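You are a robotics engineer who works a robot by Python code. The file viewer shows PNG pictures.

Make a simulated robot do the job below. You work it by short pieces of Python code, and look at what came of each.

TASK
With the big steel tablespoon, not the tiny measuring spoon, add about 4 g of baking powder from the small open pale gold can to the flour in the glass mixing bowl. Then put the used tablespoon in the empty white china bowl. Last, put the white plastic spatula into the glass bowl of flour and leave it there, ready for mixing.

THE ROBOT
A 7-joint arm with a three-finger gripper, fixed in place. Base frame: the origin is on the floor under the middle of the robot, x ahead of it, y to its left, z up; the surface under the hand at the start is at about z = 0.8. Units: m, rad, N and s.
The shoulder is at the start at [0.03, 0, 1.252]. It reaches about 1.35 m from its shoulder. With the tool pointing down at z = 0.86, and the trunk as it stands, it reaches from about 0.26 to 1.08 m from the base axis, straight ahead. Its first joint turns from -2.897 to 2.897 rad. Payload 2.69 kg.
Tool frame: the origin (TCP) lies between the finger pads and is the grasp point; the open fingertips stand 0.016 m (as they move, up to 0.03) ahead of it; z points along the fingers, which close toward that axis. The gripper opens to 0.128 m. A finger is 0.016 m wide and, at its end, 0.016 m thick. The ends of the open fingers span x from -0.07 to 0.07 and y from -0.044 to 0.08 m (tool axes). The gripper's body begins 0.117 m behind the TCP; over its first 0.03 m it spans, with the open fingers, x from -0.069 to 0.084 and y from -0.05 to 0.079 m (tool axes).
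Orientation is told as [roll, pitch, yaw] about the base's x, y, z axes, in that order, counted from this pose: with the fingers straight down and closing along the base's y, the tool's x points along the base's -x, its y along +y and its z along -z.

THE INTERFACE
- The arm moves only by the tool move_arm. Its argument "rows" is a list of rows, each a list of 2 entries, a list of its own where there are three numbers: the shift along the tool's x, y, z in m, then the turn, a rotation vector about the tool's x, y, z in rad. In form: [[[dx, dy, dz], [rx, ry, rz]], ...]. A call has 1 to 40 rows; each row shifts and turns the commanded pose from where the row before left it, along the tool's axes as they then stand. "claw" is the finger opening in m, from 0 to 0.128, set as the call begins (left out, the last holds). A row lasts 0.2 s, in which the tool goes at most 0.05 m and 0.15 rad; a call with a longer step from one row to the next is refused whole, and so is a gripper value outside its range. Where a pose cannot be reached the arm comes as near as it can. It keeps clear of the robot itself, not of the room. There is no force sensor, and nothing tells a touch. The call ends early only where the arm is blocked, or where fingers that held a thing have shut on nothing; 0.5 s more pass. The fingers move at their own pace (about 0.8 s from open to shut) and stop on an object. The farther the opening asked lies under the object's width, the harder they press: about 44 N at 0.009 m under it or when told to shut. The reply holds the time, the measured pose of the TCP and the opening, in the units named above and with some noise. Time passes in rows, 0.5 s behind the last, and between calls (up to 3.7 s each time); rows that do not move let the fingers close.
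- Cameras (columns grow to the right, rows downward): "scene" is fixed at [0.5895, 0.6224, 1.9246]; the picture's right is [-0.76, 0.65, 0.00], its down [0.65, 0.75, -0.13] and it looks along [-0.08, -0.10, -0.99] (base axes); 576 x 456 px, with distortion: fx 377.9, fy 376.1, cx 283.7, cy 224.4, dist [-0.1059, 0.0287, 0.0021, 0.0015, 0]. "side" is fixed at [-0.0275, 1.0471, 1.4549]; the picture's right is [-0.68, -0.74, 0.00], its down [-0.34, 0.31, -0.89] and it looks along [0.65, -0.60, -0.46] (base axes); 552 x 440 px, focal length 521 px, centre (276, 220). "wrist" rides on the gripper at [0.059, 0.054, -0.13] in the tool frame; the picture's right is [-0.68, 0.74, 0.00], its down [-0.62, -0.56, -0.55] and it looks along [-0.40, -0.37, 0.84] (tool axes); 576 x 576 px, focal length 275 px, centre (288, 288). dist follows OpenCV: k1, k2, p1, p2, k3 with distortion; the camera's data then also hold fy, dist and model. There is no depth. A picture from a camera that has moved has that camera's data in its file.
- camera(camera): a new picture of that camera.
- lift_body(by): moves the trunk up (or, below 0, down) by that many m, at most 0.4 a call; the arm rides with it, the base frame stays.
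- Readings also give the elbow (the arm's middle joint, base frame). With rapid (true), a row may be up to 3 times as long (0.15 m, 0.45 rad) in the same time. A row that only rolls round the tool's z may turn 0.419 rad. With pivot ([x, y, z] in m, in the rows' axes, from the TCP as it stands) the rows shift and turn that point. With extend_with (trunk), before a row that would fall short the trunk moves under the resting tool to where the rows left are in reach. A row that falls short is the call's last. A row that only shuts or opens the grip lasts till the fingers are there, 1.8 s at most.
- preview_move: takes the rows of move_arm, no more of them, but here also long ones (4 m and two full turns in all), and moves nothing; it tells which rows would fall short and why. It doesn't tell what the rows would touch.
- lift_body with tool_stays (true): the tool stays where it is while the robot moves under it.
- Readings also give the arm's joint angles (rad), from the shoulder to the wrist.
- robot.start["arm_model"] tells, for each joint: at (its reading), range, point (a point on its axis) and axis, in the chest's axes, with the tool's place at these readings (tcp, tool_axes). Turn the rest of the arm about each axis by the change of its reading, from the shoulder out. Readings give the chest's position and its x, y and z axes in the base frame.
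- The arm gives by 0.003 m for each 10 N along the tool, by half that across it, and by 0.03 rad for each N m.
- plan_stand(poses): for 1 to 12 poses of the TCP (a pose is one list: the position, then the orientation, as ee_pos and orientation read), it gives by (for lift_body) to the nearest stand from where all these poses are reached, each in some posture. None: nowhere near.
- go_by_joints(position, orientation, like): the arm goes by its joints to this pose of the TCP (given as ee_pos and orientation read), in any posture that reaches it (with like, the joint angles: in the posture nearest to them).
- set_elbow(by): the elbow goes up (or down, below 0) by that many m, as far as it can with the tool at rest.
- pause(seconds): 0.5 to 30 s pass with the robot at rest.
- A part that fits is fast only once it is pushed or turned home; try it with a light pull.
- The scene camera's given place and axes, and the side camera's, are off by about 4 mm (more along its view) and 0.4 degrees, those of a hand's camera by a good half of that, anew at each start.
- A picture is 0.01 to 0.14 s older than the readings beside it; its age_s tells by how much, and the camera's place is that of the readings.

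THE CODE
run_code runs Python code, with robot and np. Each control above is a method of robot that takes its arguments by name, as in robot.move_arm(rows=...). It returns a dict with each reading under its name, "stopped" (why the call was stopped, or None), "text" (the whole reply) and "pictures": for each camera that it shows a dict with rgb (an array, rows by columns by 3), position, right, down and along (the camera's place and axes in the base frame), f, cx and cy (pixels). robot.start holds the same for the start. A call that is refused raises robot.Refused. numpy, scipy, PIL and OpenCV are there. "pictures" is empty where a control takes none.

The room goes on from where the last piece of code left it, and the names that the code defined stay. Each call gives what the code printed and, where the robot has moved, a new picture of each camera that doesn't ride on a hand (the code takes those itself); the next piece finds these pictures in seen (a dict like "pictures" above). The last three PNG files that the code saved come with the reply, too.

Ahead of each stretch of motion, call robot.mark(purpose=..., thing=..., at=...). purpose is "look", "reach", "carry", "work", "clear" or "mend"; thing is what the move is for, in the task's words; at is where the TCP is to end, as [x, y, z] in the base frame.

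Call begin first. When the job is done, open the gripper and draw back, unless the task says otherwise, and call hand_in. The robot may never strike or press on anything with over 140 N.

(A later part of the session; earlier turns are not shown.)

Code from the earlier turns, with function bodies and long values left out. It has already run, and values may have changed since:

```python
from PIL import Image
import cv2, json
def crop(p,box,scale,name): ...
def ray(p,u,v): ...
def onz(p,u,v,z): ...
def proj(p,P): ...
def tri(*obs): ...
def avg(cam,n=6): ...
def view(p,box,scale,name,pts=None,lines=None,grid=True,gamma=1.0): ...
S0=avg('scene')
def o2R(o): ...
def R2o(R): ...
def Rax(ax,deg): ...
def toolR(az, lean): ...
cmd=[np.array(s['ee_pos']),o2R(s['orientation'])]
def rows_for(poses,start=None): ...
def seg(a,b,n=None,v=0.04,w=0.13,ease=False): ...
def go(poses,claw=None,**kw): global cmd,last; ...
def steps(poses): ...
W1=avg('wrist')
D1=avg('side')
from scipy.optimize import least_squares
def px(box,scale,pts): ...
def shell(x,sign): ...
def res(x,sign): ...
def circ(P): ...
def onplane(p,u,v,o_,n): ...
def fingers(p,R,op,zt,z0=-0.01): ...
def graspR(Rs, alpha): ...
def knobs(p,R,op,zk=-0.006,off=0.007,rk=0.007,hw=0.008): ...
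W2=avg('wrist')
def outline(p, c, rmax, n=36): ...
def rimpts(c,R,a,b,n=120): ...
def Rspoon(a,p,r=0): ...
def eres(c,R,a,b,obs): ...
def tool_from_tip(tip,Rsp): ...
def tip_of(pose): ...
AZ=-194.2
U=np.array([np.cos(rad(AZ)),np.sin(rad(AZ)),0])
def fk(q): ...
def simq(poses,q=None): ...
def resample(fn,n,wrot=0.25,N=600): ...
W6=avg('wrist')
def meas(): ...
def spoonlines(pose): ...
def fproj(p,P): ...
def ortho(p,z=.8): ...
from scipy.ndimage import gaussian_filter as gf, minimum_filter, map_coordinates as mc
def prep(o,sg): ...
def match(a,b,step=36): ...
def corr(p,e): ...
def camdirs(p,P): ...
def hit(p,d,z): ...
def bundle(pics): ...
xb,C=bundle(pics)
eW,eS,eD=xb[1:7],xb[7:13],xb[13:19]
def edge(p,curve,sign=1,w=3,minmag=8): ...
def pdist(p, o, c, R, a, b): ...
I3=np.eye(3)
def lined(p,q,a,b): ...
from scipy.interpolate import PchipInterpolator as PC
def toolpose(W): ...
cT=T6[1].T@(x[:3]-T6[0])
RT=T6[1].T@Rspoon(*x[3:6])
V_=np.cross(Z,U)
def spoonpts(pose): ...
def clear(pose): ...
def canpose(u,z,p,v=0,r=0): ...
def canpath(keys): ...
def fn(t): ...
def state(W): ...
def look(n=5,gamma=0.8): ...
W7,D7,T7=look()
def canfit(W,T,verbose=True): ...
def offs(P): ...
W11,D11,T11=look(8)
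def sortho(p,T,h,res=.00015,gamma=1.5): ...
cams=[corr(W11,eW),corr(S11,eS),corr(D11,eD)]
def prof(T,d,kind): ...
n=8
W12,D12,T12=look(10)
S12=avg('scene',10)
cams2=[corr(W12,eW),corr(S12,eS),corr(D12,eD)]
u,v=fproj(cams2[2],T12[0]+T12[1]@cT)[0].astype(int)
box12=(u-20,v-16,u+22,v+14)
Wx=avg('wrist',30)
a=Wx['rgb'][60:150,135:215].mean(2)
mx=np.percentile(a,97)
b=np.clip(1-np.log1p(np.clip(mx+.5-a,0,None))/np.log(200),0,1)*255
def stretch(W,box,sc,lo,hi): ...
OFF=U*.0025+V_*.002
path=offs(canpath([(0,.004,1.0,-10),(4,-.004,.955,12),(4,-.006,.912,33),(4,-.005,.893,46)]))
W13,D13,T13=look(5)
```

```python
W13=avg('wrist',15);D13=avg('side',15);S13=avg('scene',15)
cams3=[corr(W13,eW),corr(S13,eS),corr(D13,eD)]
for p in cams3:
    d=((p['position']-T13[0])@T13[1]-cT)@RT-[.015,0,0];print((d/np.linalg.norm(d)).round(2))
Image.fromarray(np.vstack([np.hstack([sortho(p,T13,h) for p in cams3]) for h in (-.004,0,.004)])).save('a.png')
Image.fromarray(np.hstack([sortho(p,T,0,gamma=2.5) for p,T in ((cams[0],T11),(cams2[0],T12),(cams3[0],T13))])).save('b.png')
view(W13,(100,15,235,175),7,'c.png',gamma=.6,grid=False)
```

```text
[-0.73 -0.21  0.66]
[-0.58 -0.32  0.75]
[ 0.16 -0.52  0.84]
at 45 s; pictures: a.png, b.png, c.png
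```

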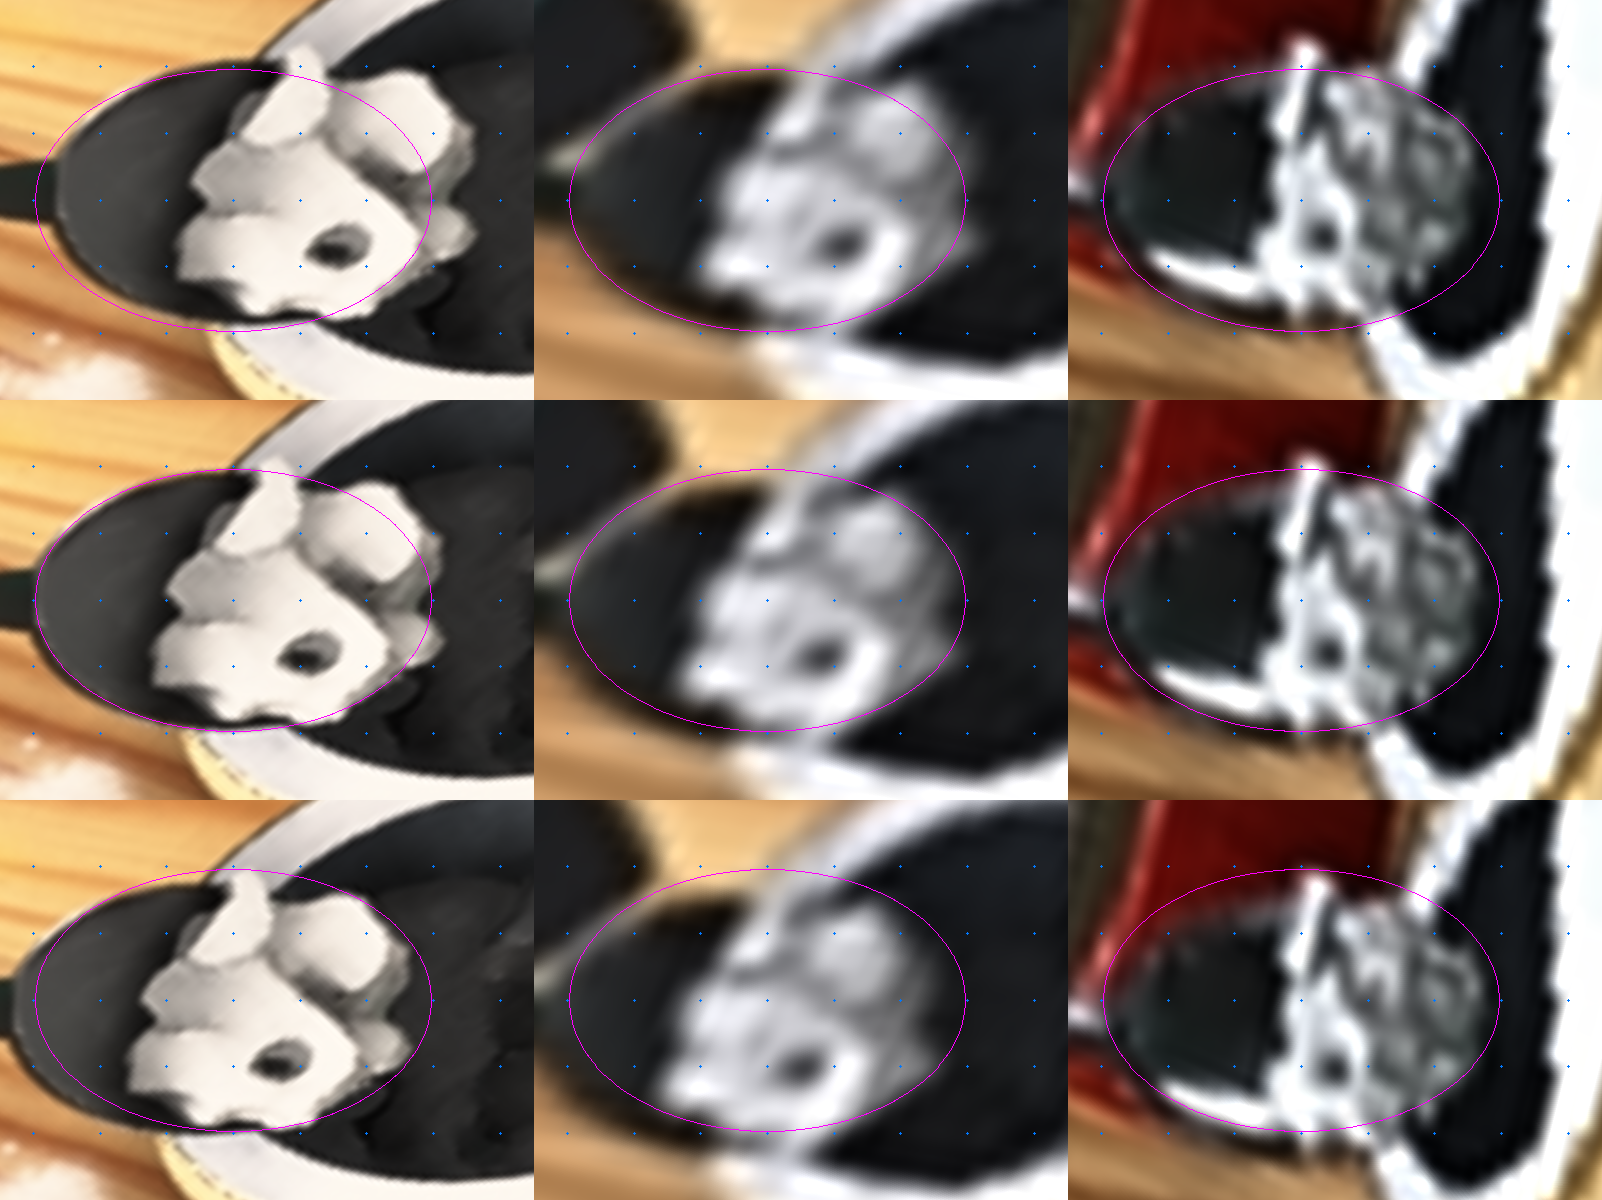

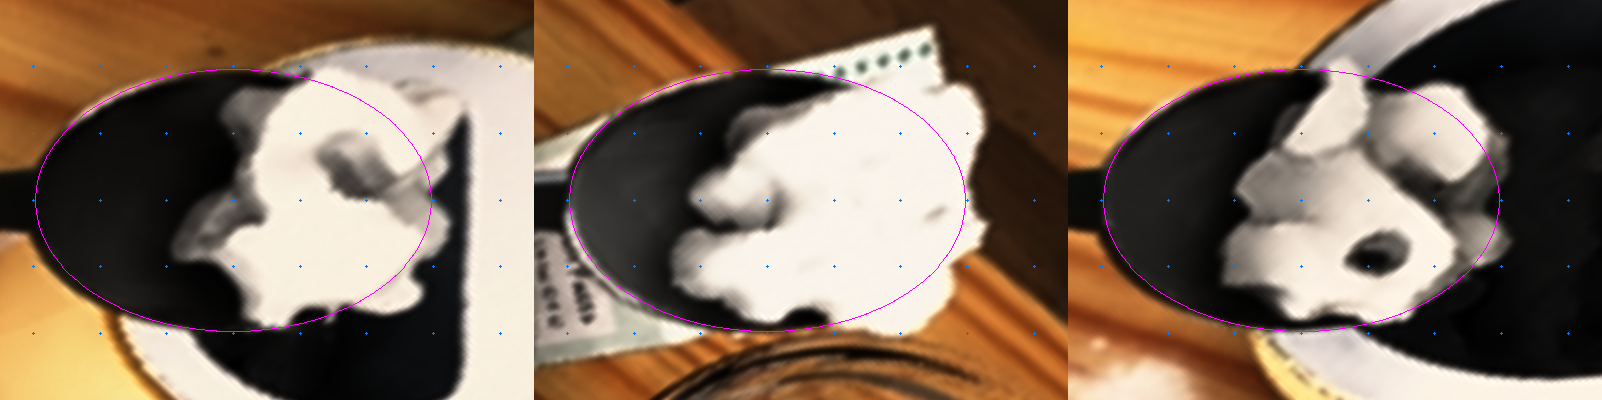

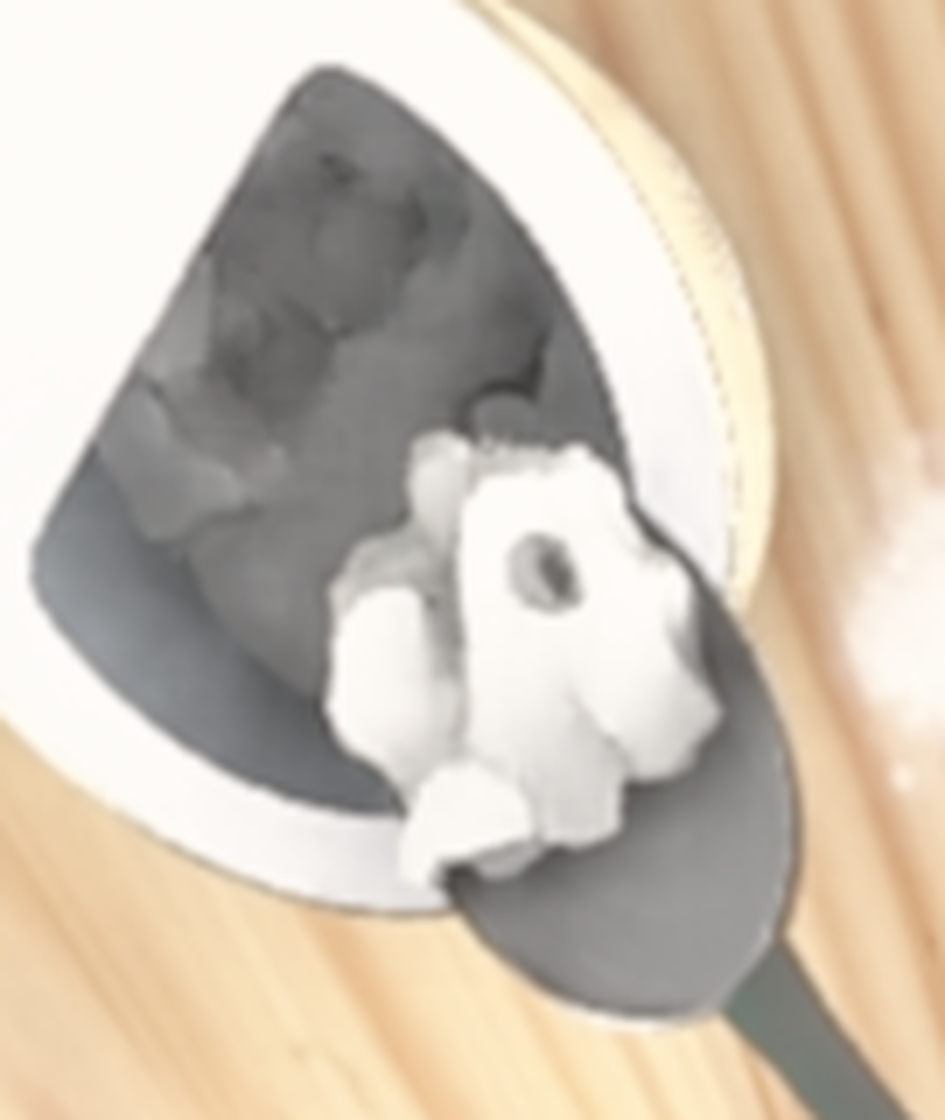

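```python
OFF=U*.004+V_*.002
def tipto(u,z,p,n=3):
    go(seg(cmd,offs([canpose(u,z,p)])[0],n=n))
    W=avg('wrist',6);D=avg('side',8);S=avg('scene',6);T=state(W)
    cs=[corr(W,eW),corr(S,eS),corr(D,eD)]
    Image.fromarray(np.vstack([np.hstack([sortho(p_,T_,0) for p_ in c_]) for c_,T_ in ((cams3,T13),(cs,T))])).save('b.png')
    view(W,(100,15,235,175),7,'a.png',gamma=1,grid=False)
    return W,D,S,T
L14=tipto(-.004,.891,51.5)
```

```text
time: 46.3
ee_pos: [0.7202, 0.2195, 1.0181]
orientation: [0.046, -0.325, -0.296]
opening: 0.0221
joint angles: [-0.37, 0.354, 0.419, 1.77, -0.482, 0.349, 1.089]
elbow: [0.3294, 0.1162, 1.6778]
joints allow a turn about the tool's z of: [1.92, -4.014]
trunk travel left (down, up): [-0.199, 0.151]
chest position: [-0.001, 0.0007, 1.2526]
chest axes: [[1.0, 0.0003, 0.0001], [-0.0003, 1.0, 0.0001], [-0.0001, -0.0001, 1.0]]
stopped None err [0.0006 0.0001 0.0012] [-0.    -0.004  0.001]
tip u,v,z [-0.0015  0.0002  0.8909] cmd [-0.     0.002  0.891] [165.8  51.7  -0.3] [0.0079 0.0202 0.8903 0.9833]
at 46 s; pictures: scene, side, b.png, a.png
```

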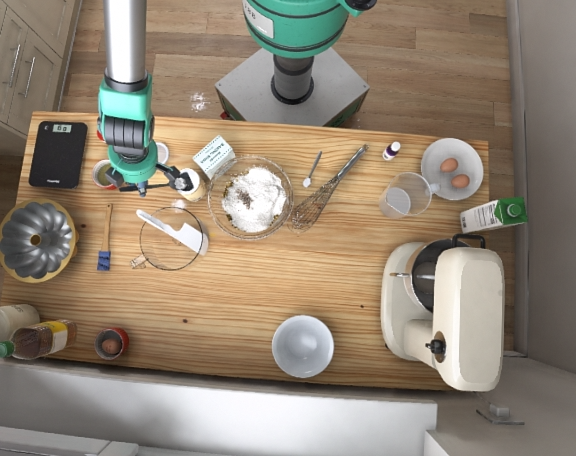

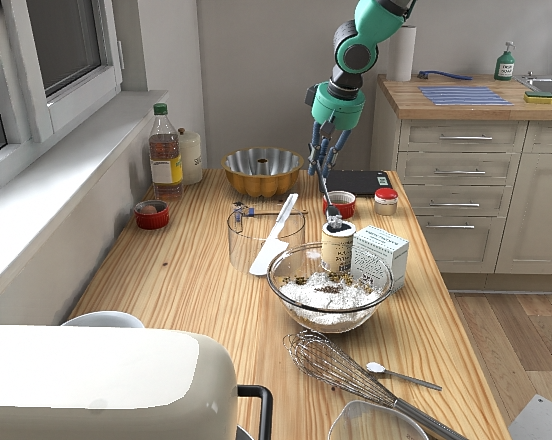

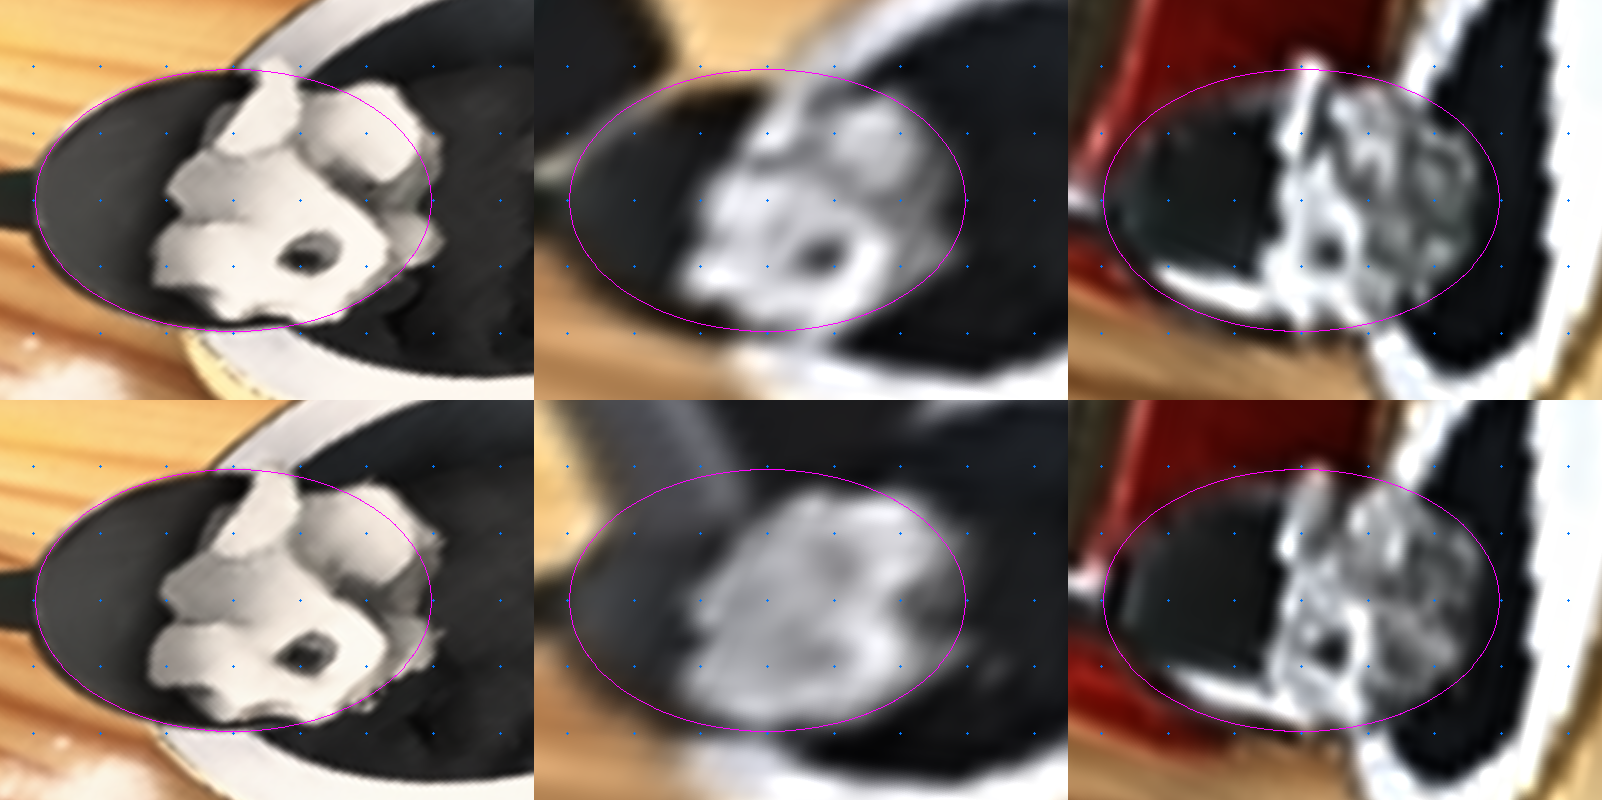

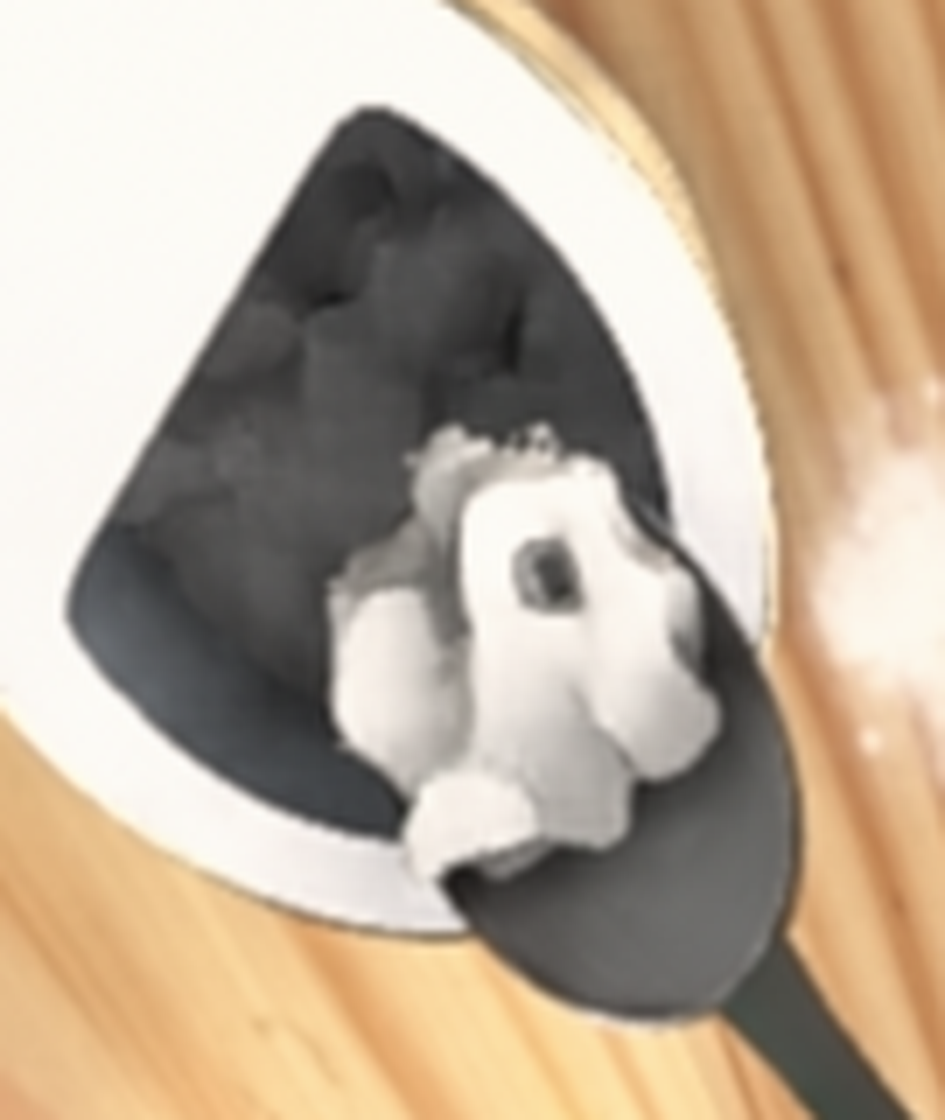

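```python
cS0=corr(S0,eS);cD1=corr(D1,eD)
rS=px((195,140),9,[(115,520),(150,345),(330,180),(520,143),(720,195),(860,380),(888,540),(850,700),(700,855),(500,900),(300,850),(165,710)])
rD=px((270,215),7,[(160,612),(300,665),(500,685),(700,645),(810,570),(860,470),(830,380),(200,215)])
r6=np.array([(265,40),(275,100),(310,155),(370,179),(430,172),(470,140)],float)
f=least_squares(lambda x:np.r_[pdist(cS0,rS,x[:3],I3,x[3],x[3]),pdist(cD1,rD,x[:3],I3,x[3],x[3])],[.53,.39,.9,.116],x_scale=.001);print('glass rim',f.x.round(4),f.cost);GB=f.x
print('brown',tri((cS0,244,198),(cD1,329,289),(C['W6'],356,58)))
print('seeds',tri((cS0,229,217),(cD1,300,280),(C['W6'],346,134)))
print('speck',tri((cS0,252,208),(C['W6'],397,71)))
cr=px((255,300),8,[(133,370),(170,235),(270,145),(385,119),(520,160),(605,255),(633,375),(595,505),(500,595),(380,625),(250,588),(165,495)])
c1=np.array([(41,352),(47,331),(66,321),(95,333),(116,360),(124,385),(115,403),(95,407),(68,397),(48,374)],float)
f=least_squares(lambda x:np.r_[pdist(cS0,cr,x[:3],I3,x[3],x[3]),pdist(C['W1'],c1,x[:3],I3,x[3],x[3])],[.68,.8,.88,.085],x_scale=.001);print('china rim',f.x.round(4),f.cost);CB=f.x
# flour height map by plane sweep between wrist views
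xs_,ys_=np.meshgrid(np.arange(.41,.64,.001),np.arange(.28,.51,.001));zs=np.arange(.81,.9,.001)
def samp(p,z):
    uv=fproj(p,np.c_[xs_.ravel(),ys_.ravel(),z+0*xs_.ravel()]).astype(np.float32).reshape(*xs_.shape,2)
    a=cv2.remap(p['rgb'].mean(2).astype(np.float32),uv[...,0],uv[...,1],cv2.INTER_LINEAR);a=gf(a,1)-gf(a,5);return a/np.sqrt(gf(a*a,5)+1)
sc_=np.array([(lambda A:sum(np.clip(gf(A[i]*A[j],6),0,1)**2 for i,j in ((0,1),(0,2),(0,3),(1,2),(2,3),(0,4))))([samp(C[k],z) for k in ('W6','W1','W2','W3','W0')]) for z in zs])
FH=zs[sc_.argmax(0)];FQ=sc_.max(0)
print(xs_[0,20::15].round(3))
for j in range(20,230,15): print(round(ys_[j,0],3),np.where(FQ[j,20::15]>.4,(FH[j,20::15]*1000-800).round(),-1).astype(int))
view(cD1,(250,215,420,345),6,'a.png',lines=[rimpts(GB[:3],I3,GB[3],GB[3])])
view(C['W1'],(20,300,150,430),7,'b.png',lines=[rimpts(CB[:3],I3,CB[3],CB[3]),rimpts(np.r_[CB[:2],.801],I3,.04,.04),rimpts(np.r_[CB[:2],.84],I3,.068,.068)])
```

```text
glass rim [0.5219 0.4044 0.8974 0.1206] 4.094526871799145
brown (array([0.5353, 0.3831, 0.8423]), [0.0012, 0.0012, 0.0014])
seeds (array([0.6045, 0.3972, 0.8364]), [0.0008, 0.0005, 0.0007])
speck (array([0.537, 0.425, 0.856]), [0.0004, 0.0004])
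china rim [0.6795 0.8114 0.8671 0.0855] 4.386155638468635
[0.43  0.445 0.46  0.475 0.49  0.505 0.52  0.535 0.55  0.565 0.58  0.595
 0.61  0.625 0.64 ]
0.3 [89 -1 -1 -1 -1 -1 -1 10 58 95 99 10 10 10 40]
0.315 [10 20 -1 -1 -1 17 43 49 49 99 -1 10 10 10 10]
0.33 [-1 -1 -1 -1 -1 52 31 29 32 38 -1 -1 -1 -1 14]
0.345 [63 -1 -1 43 26 52 30 -1 62 -1 -1 -1 -1 -1 11]
0.36 [63 33 60 40 26 82 35 36 35 -1 -1 64 -1 99 99]
0.375 [-1 -1 -1 -1 67 65 67 43 42 -1 -1 38 -1 -1 99]
0.39 [-1 -1 77 -1 56 43 45 46 46 39 99 33 40 -1 94]
0.405 [68 60 63 66 56 55 50 52 50 18 -1 32 41 -1 60]
0.42 [65 68 70 72 72 -1 71 54 -1 -1 72 78 52 -1 62]
0.435 [-1 69 -1 -1 46 52 52 -1 -1 81 68 50 53 -1 70]
0.45 [-1 66 29 -1 -1 -1 -1 -1 91 14 99 57 49 24 86]
0.465 [22 22 -1 -1 -1 -1 -1 10 10 95 60 58 -1 -1 83]
0.48 [-1 -1 -1 -1 32 -1 64 68 63 65 57 41 -1 -1 71]
0.495 [-1 -1 -1 -1 -1 10 49 56 56 53 31 10 31 73 87]
at 46 s; pictures: a.png, b.png
```

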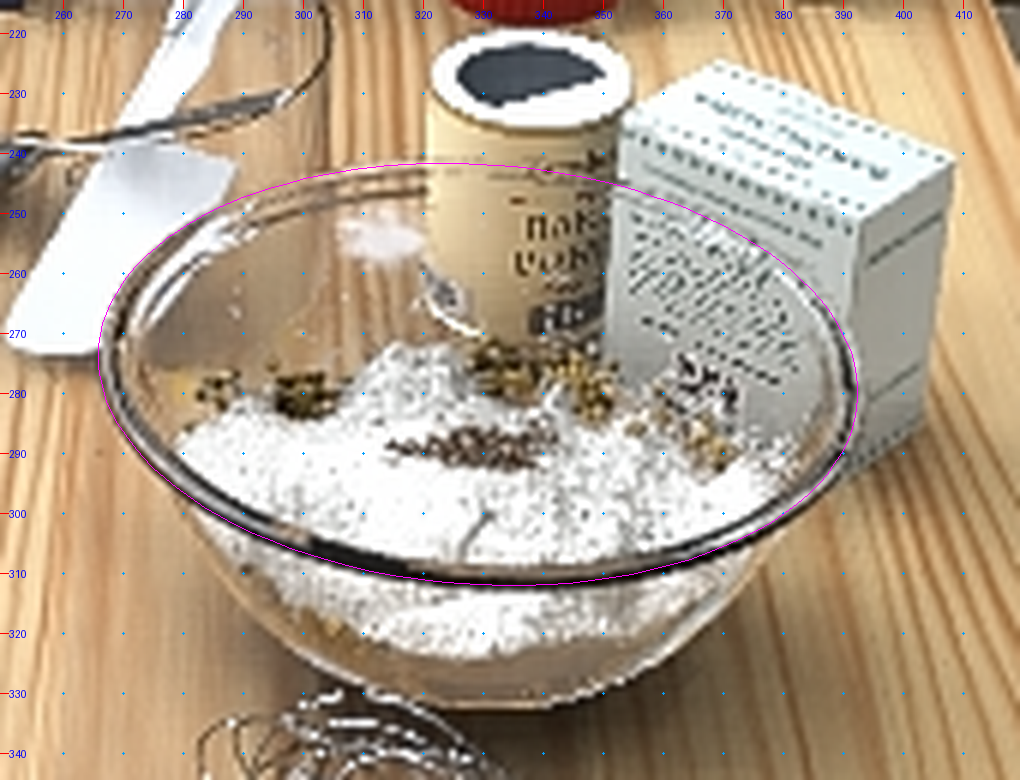

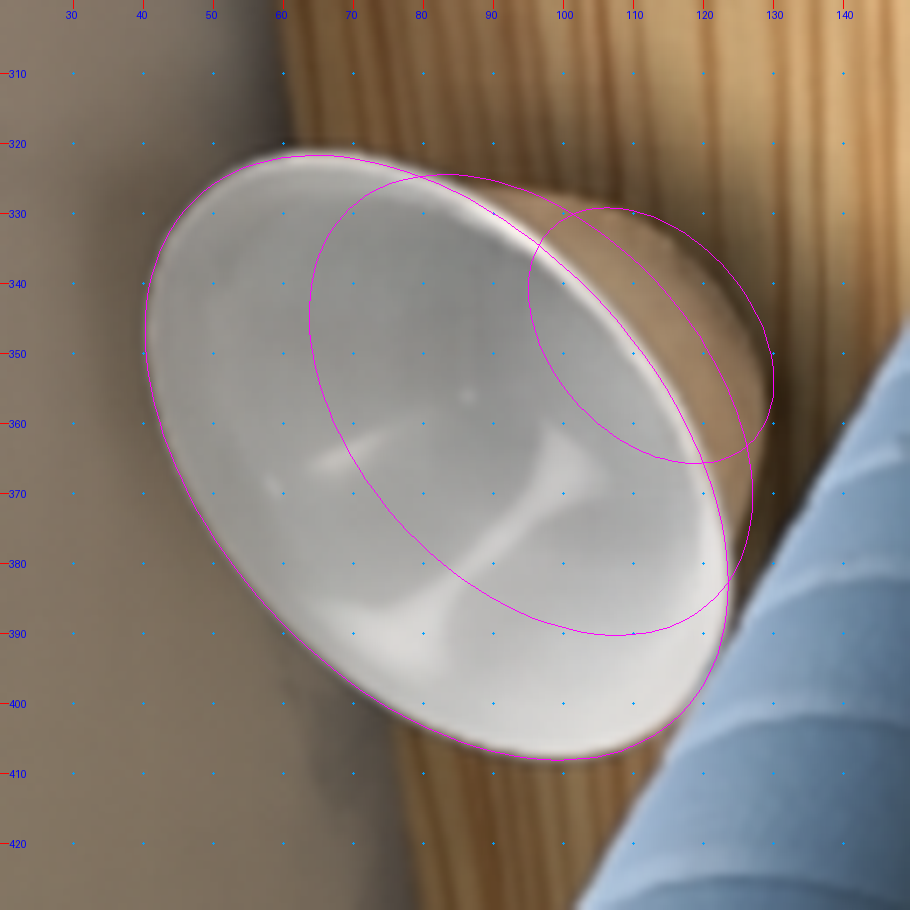

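```python
def tippath(keys):
    k=np.array(keys,float);t=np.cumsum(k[:,0]);f=PC(t,k[:,1:])
    return [tool_from_tip(f(i)[:3],Rspoon(*f(i)[3:])) for i in np.arange(1,t[-1]+.5)]
t0=tip_of(cmd)
path=tippath([(0,*t0,AZ,51.5),(3,t0[0]+.002,t0[1],.912,AZ,38),(4,.615,.283,.937,AZ,26),(4,.572,.342,.925,AZ,27),(4,.538,.384,.88,AZ,44),(3,.535,.387,.868,AZ,60)])
Q=simq(path+[tool_from_tip([.535,.387,.868],Rspoon(AZ,p)) for p in (75,90,100)])
for q,j in zip(path,Q): print(tip_of(q).round(3),clear(q)[[0,2,3]],j.round(2))
print(Q[-3:].round(2),steps(path))
robot.mark(purpose='carry',thing='baking powder on the tablespoon',at=path[-1][0].tolist())
go(path)
def lookspoon():
    W=avg('wrist',6);D=avg('side',6);S=avg('scene',4);T=toolpose(W);print(tip_of(T).round(4))
    view(W,(70,10,260,190),5.5,'a.png',gamma=1.3,grid=False)
    view(D,(295,235,375,305),12,'b.png',gamma=1.5,grid=False)
    return W,D,S,T
L15=lookspoon()
```

```text
[0.633 0.248 0.898] [0.0112 0.8974 0.9834] [-0.34  0.42  0.35  1.74 -0.25  0.43  0.85]
[0.634 0.248 0.905] [0.0155 0.9043 0.9834] [-0.31  0.47  0.31  1.69 -0.12  0.52  0.7 ]
[0.634 0.248 0.912] [0.0204 0.9107 0.9836] [-0.29  0.51  0.29  1.65 -0.03  0.61  0.62]
[0.632 0.252 0.92 ] [0.0258 0.918  0.9844] [-0.28  0.55  0.27  1.6   0.03  0.69  0.56]
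[0.628 0.26  0.928] [0.0307 0.9259 0.9831] [-0.28  0.58  0.25  1.56  0.07  0.78  0.52]
[0.622 0.271 0.934] [0.0355 0.9322 0.9816] [-0.28  0.61  0.24  1.53  0.1   0.84  0.51]
[0.615 0.283 0.937] [0.0384 0.9347 0.981 ] [-0.29  0.62  0.24  1.52  0.12  0.86  0.51]
[0.606 0.296 0.936] [0.0405 0.9338 0.9802] [-0.31  0.61  0.24  1.53  0.12  0.85  0.53]
[0.595 0.312 0.933] [0.0455 0.9312 0.9781] [-0.34  0.6   0.25  1.55  0.12  0.83  0.55]
[0.583 0.328 0.93 ] [0.0534 0.9274 0.9751] [-0.36  0.59  0.26  1.56  0.12  0.81  0.57]
[0.572 0.342 0.925] [0.0622 0.9229 0.9717] [-0.39  0.58  0.26  1.58  0.12  0.79  0.6 ]
[0.562 0.355 0.916] [0.0713 0.9144 0.9686] [-0.42  0.56  0.28  1.61  0.1   0.74  0.64]
[0.551 0.368 0.903] [0.0827 0.9014 0.9664] [-0.47  0.52  0.3   1.66  0.03  0.64  0.74]
[0.543 0.379 0.889] [0.0944 0.8882 0.9622] [-0.52  0.47  0.33  1.72 -0.1   0.53  0.89]
[0.538 0.384 0.88 ] [0.1008 0.8791 0.9613] [-0.57  0.43  0.36  1.76 -0.28  0.45  1.1 ]
[0.536 0.386 0.875] [0.1053 0.8738 0.9632] [-0.61  0.38  0.41  1.79 -0.5   0.4   1.35]
[0.535 0.387 0.87 ] [0.1099 0.8697 0.9661] [-0.66  0.3   0.51  1.79 -0.78  0.39  1.65]
[0.535 0.387 0.868] [0.1134 0.8676 0.9705] [-0.71  0.21  0.64  1.76 -1.04  0.42  1.94]
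[[-0.86  0.03  0.92  1.7  -1.45  0.63  2.43]
 [-1.01 -0.    1.06  1.67 -1.62  0.91  2.71]
 [-1.11  0.04  1.13  1.63 -1.66  1.11  2.83]] (18, np.float64(0.022660811562130196), np.float64(0.09892475052758447))
time: 50.5
ee_pos: [0.6054, 0.3639, 1.0044]
orientation: [0.055, -0.472, -0.299]
opening: 0.0221
joint angles: [-0.709, 0.204, 0.654, 1.749, -1.045, 0.421, 1.943]
elbow: [0.2528, 0.1893, 1.669]
joints allow a turn about the tool's z of: [1.571, -5.061]
trunk travel left (down, up): [-0.199, 0.151]
chest position: [-0.0011, 0.0007, 1.2525]
chest axes: [[1.0, 0.0003, 0.0001], [-0.0003, 1.0, 0.0], [-0.0001, 0.0, 1.0]]
stopped None err [ 0.0018  0.001  -0.0017] [ 0.001 -0.003  0.002]
[0.5374 0.3887 0.866 ]
at 51 s; pictures: scene, side, a.png, b.png
```

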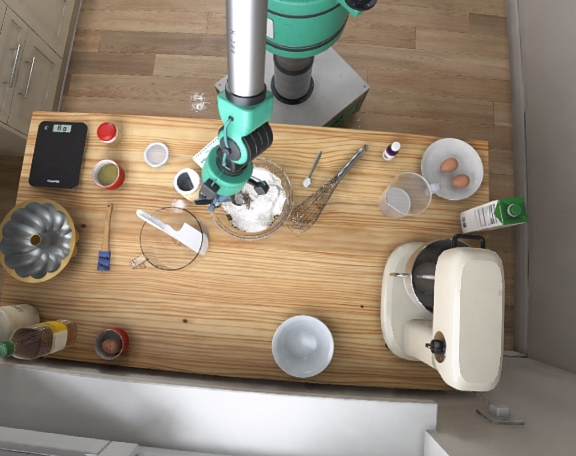

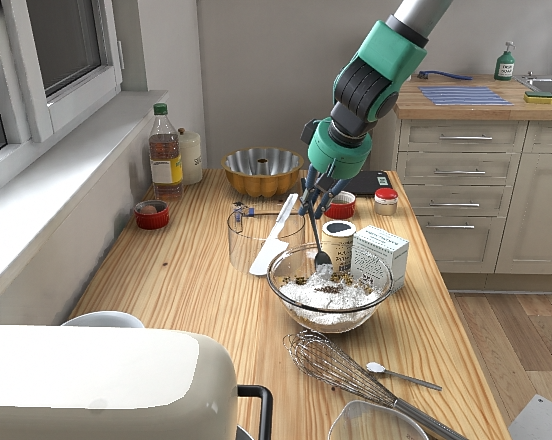

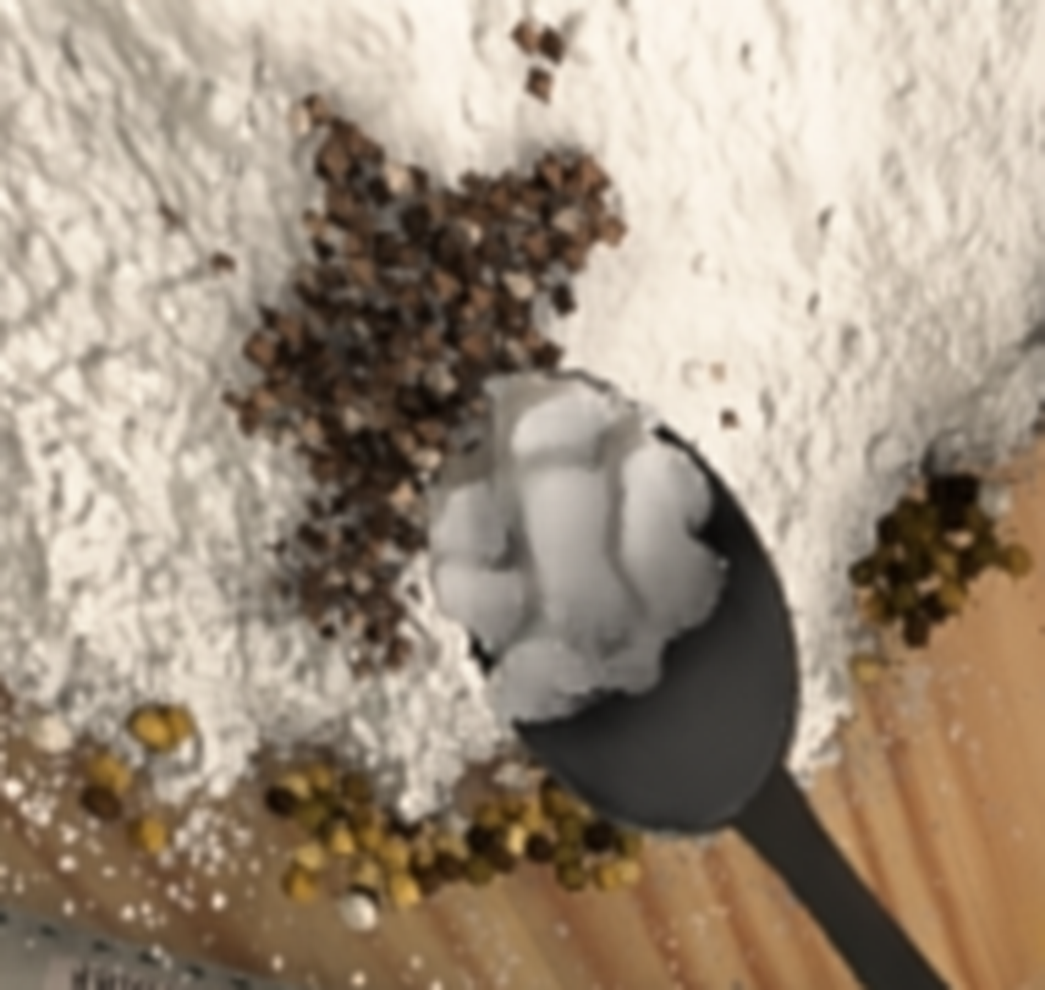

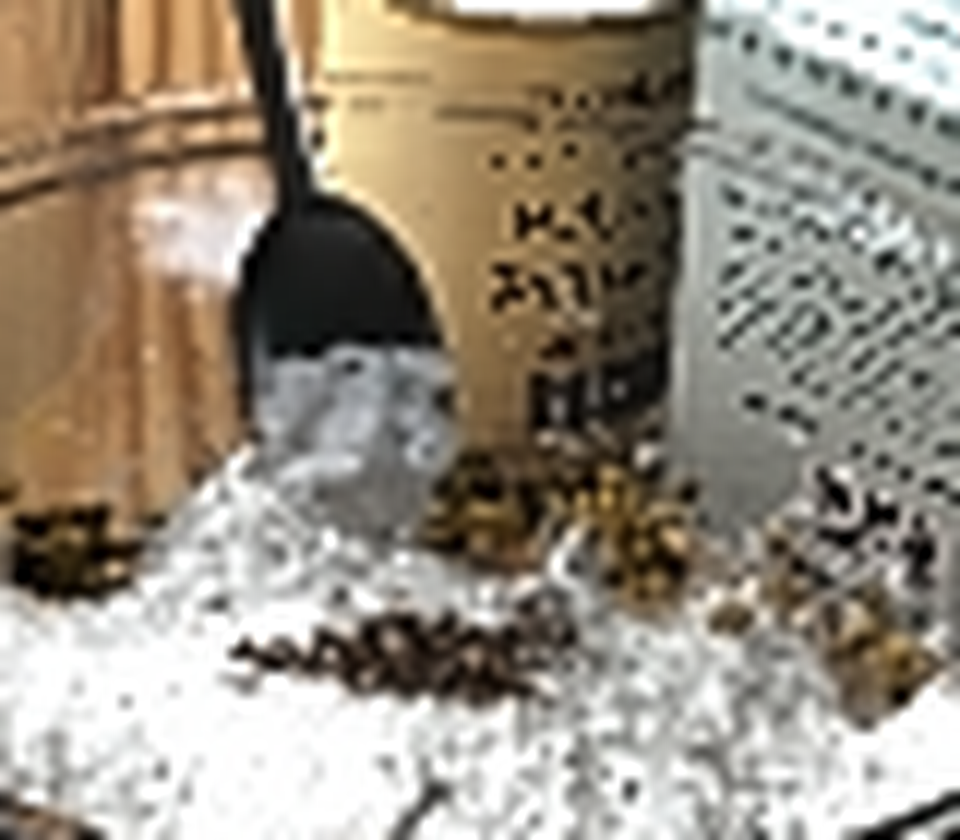

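```python
tg=tool_from_tip([.535,.387,.868],Rspoon(AZ,69))
robot.mark(purpose='work',thing='baking powder into the glass mixing bowl',at=tool_from_tip([.535,.387,.872],Rspoon(AZ,92))[0].tolist())
go(seg(cmd,tg,n=3))
L16=lookspoon()
Image.fromarray(np.vstack([np.hstack([sortho(corr(L[0],eW),L[3],0),sortho(corr(L[1],eD),L[3],0)]) for L in (L15,L16)])).save('c.png')
```

```text
time: 51.7
ee_pos: [0.5829, 0.3687, 1.0144]
orientation: [0.062, -0.627, -0.303]
opening: 0.0221
joint angles: [-0.798, 0.077, 0.841, 1.7, -1.323, 0.536, 2.264]
elbow: [0.218, 0.1913, 1.6585]
joints allow a turn about the tool's z of: [1.222, -5.411]
trunk travel left (down, up): [-0.2, 0.15]
chest position: [-0.0007, 0.0007, 1.2525]
chest axes: [[1.0, 0.0003, -0.0002], [-0.0003, 1.0, 0.0], [0.0002, 0.0, 1.0]]
stopped None err [ 0.0011  0.0003 -0.0013] [-0.001 -0.001  0.001]
[0.5365 0.3889 0.8665]
at 52 s; pictures: scene, side, a.png, b.png, c.png
```

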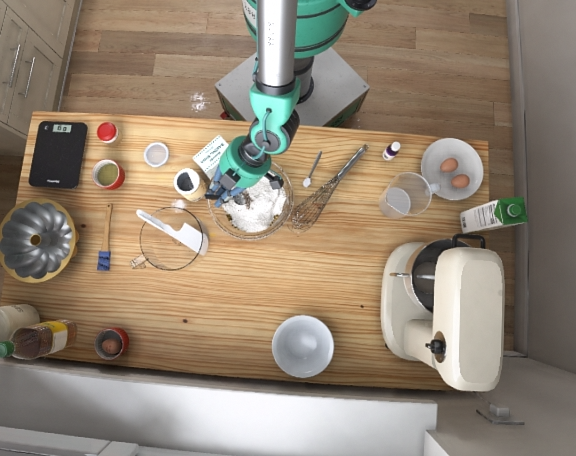

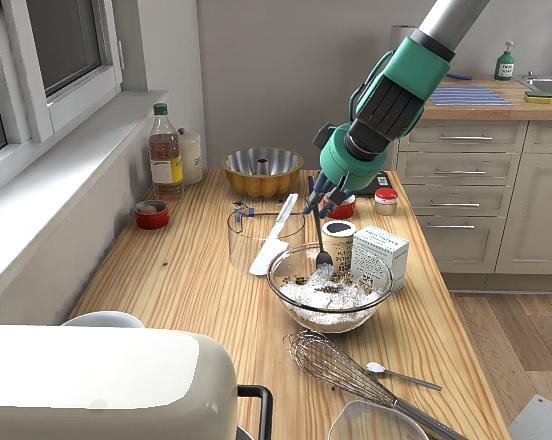

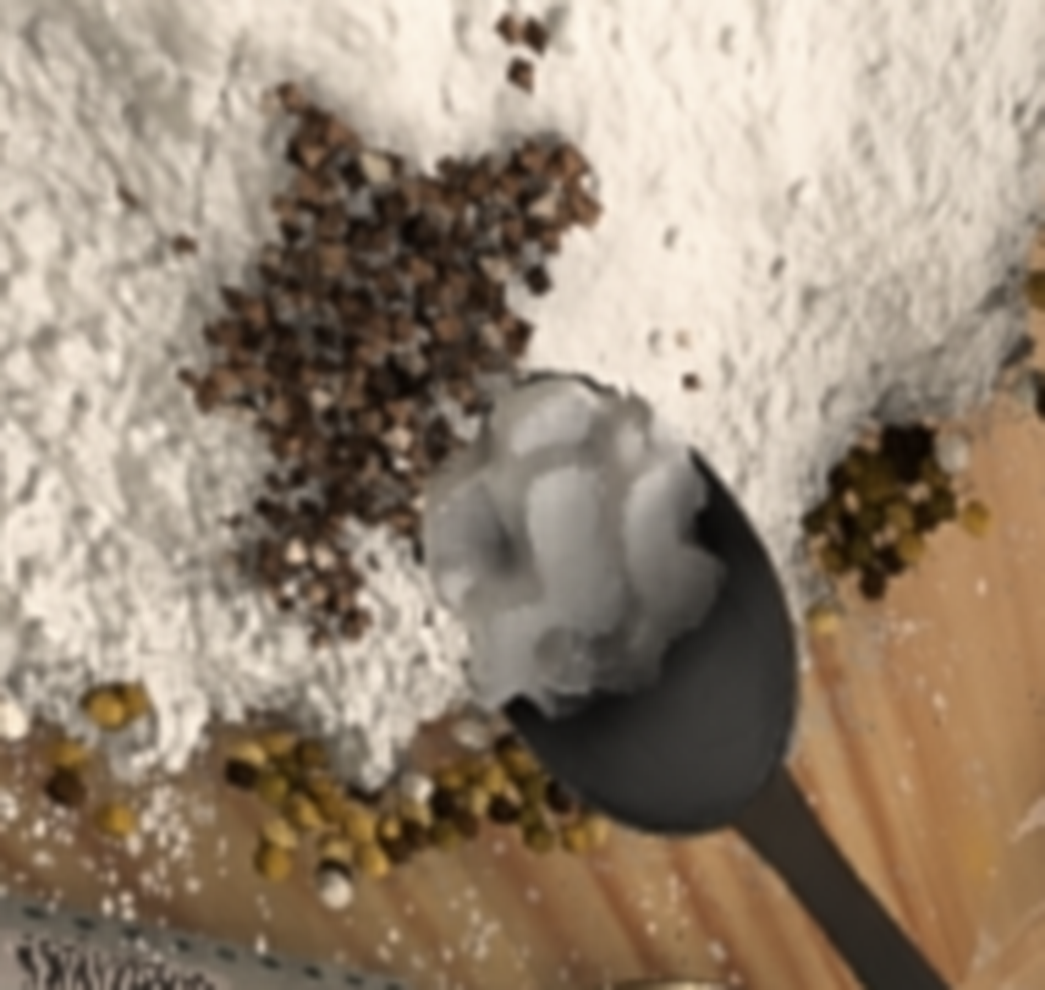

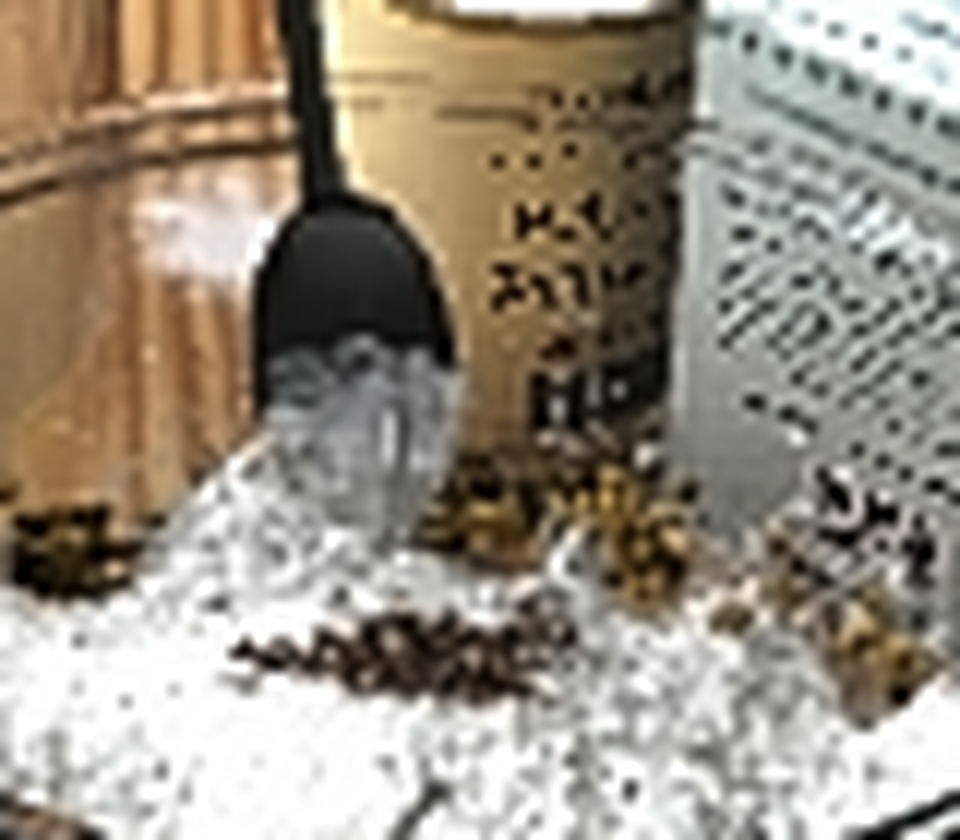

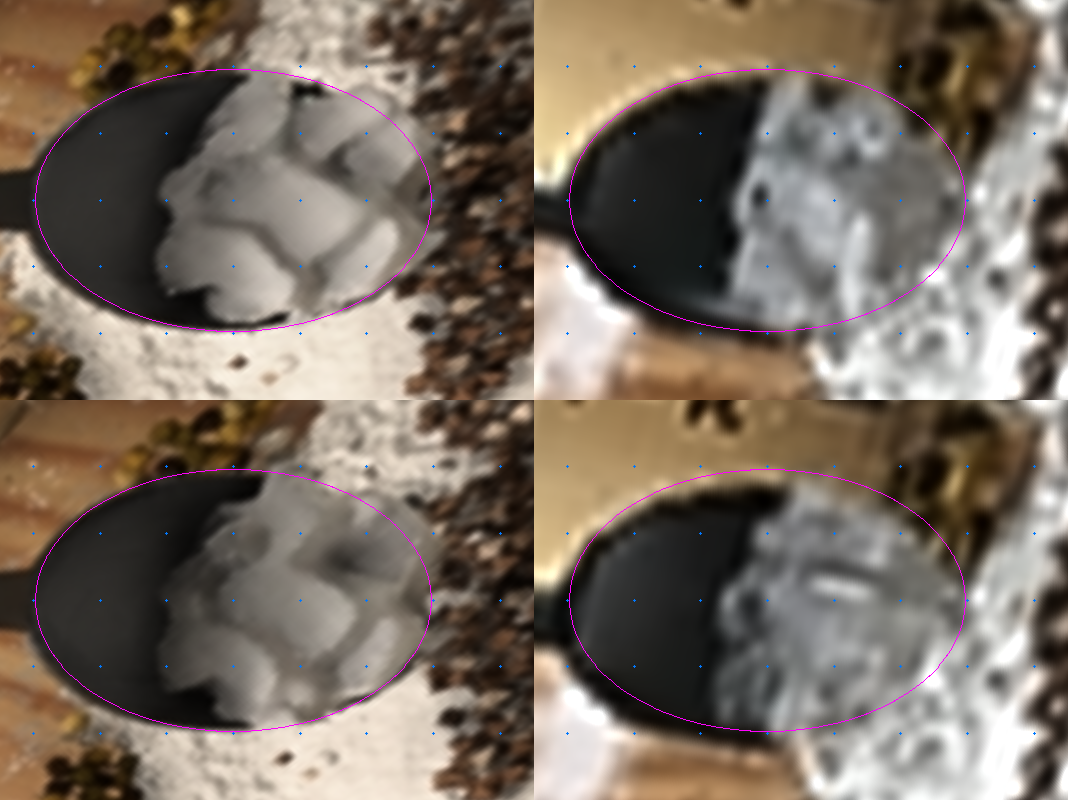

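```python
path=[tool_from_tip([.535,.387,.868+.003*t],Rspoon(AZ,69+19*t)) for t in np.arange(1,6)/5]
print(robot.preview_move(rows=rows_for(path))['text'])
go(path)
L17=lookspoon()
```

```text
every row is in reach
time: 53.2
ee_pos: [0.5321, 0.3809, 1.0267]
orientation: [0.091, -0.959, -0.322]
opening: 0.0221
joint angles: [-0.997, -0.026, 1.072, 1.656, -1.597, 0.876, 2.662]
elbow: [0.171, 0.2134, 1.6262]
joints allow a turn about the tool's z of: [0.524, -5.934]
trunk travel left (down, up): [-0.2, 0.15]
chest position: [-0.0007, 0.0009, 1.2525]
chest axes: [[1.0, 0.0003, -0.0002], [-0.0003, 1.0, -0.0001], [0.0002, 0.0001, 1.0]]
stopped None err [-0.0004  0.     -0.0002] [-0.003 -0.001  0.003]
[0.5357 0.3878 0.8705]
at 54 s; pictures: scene, side, a.png, b.png
```

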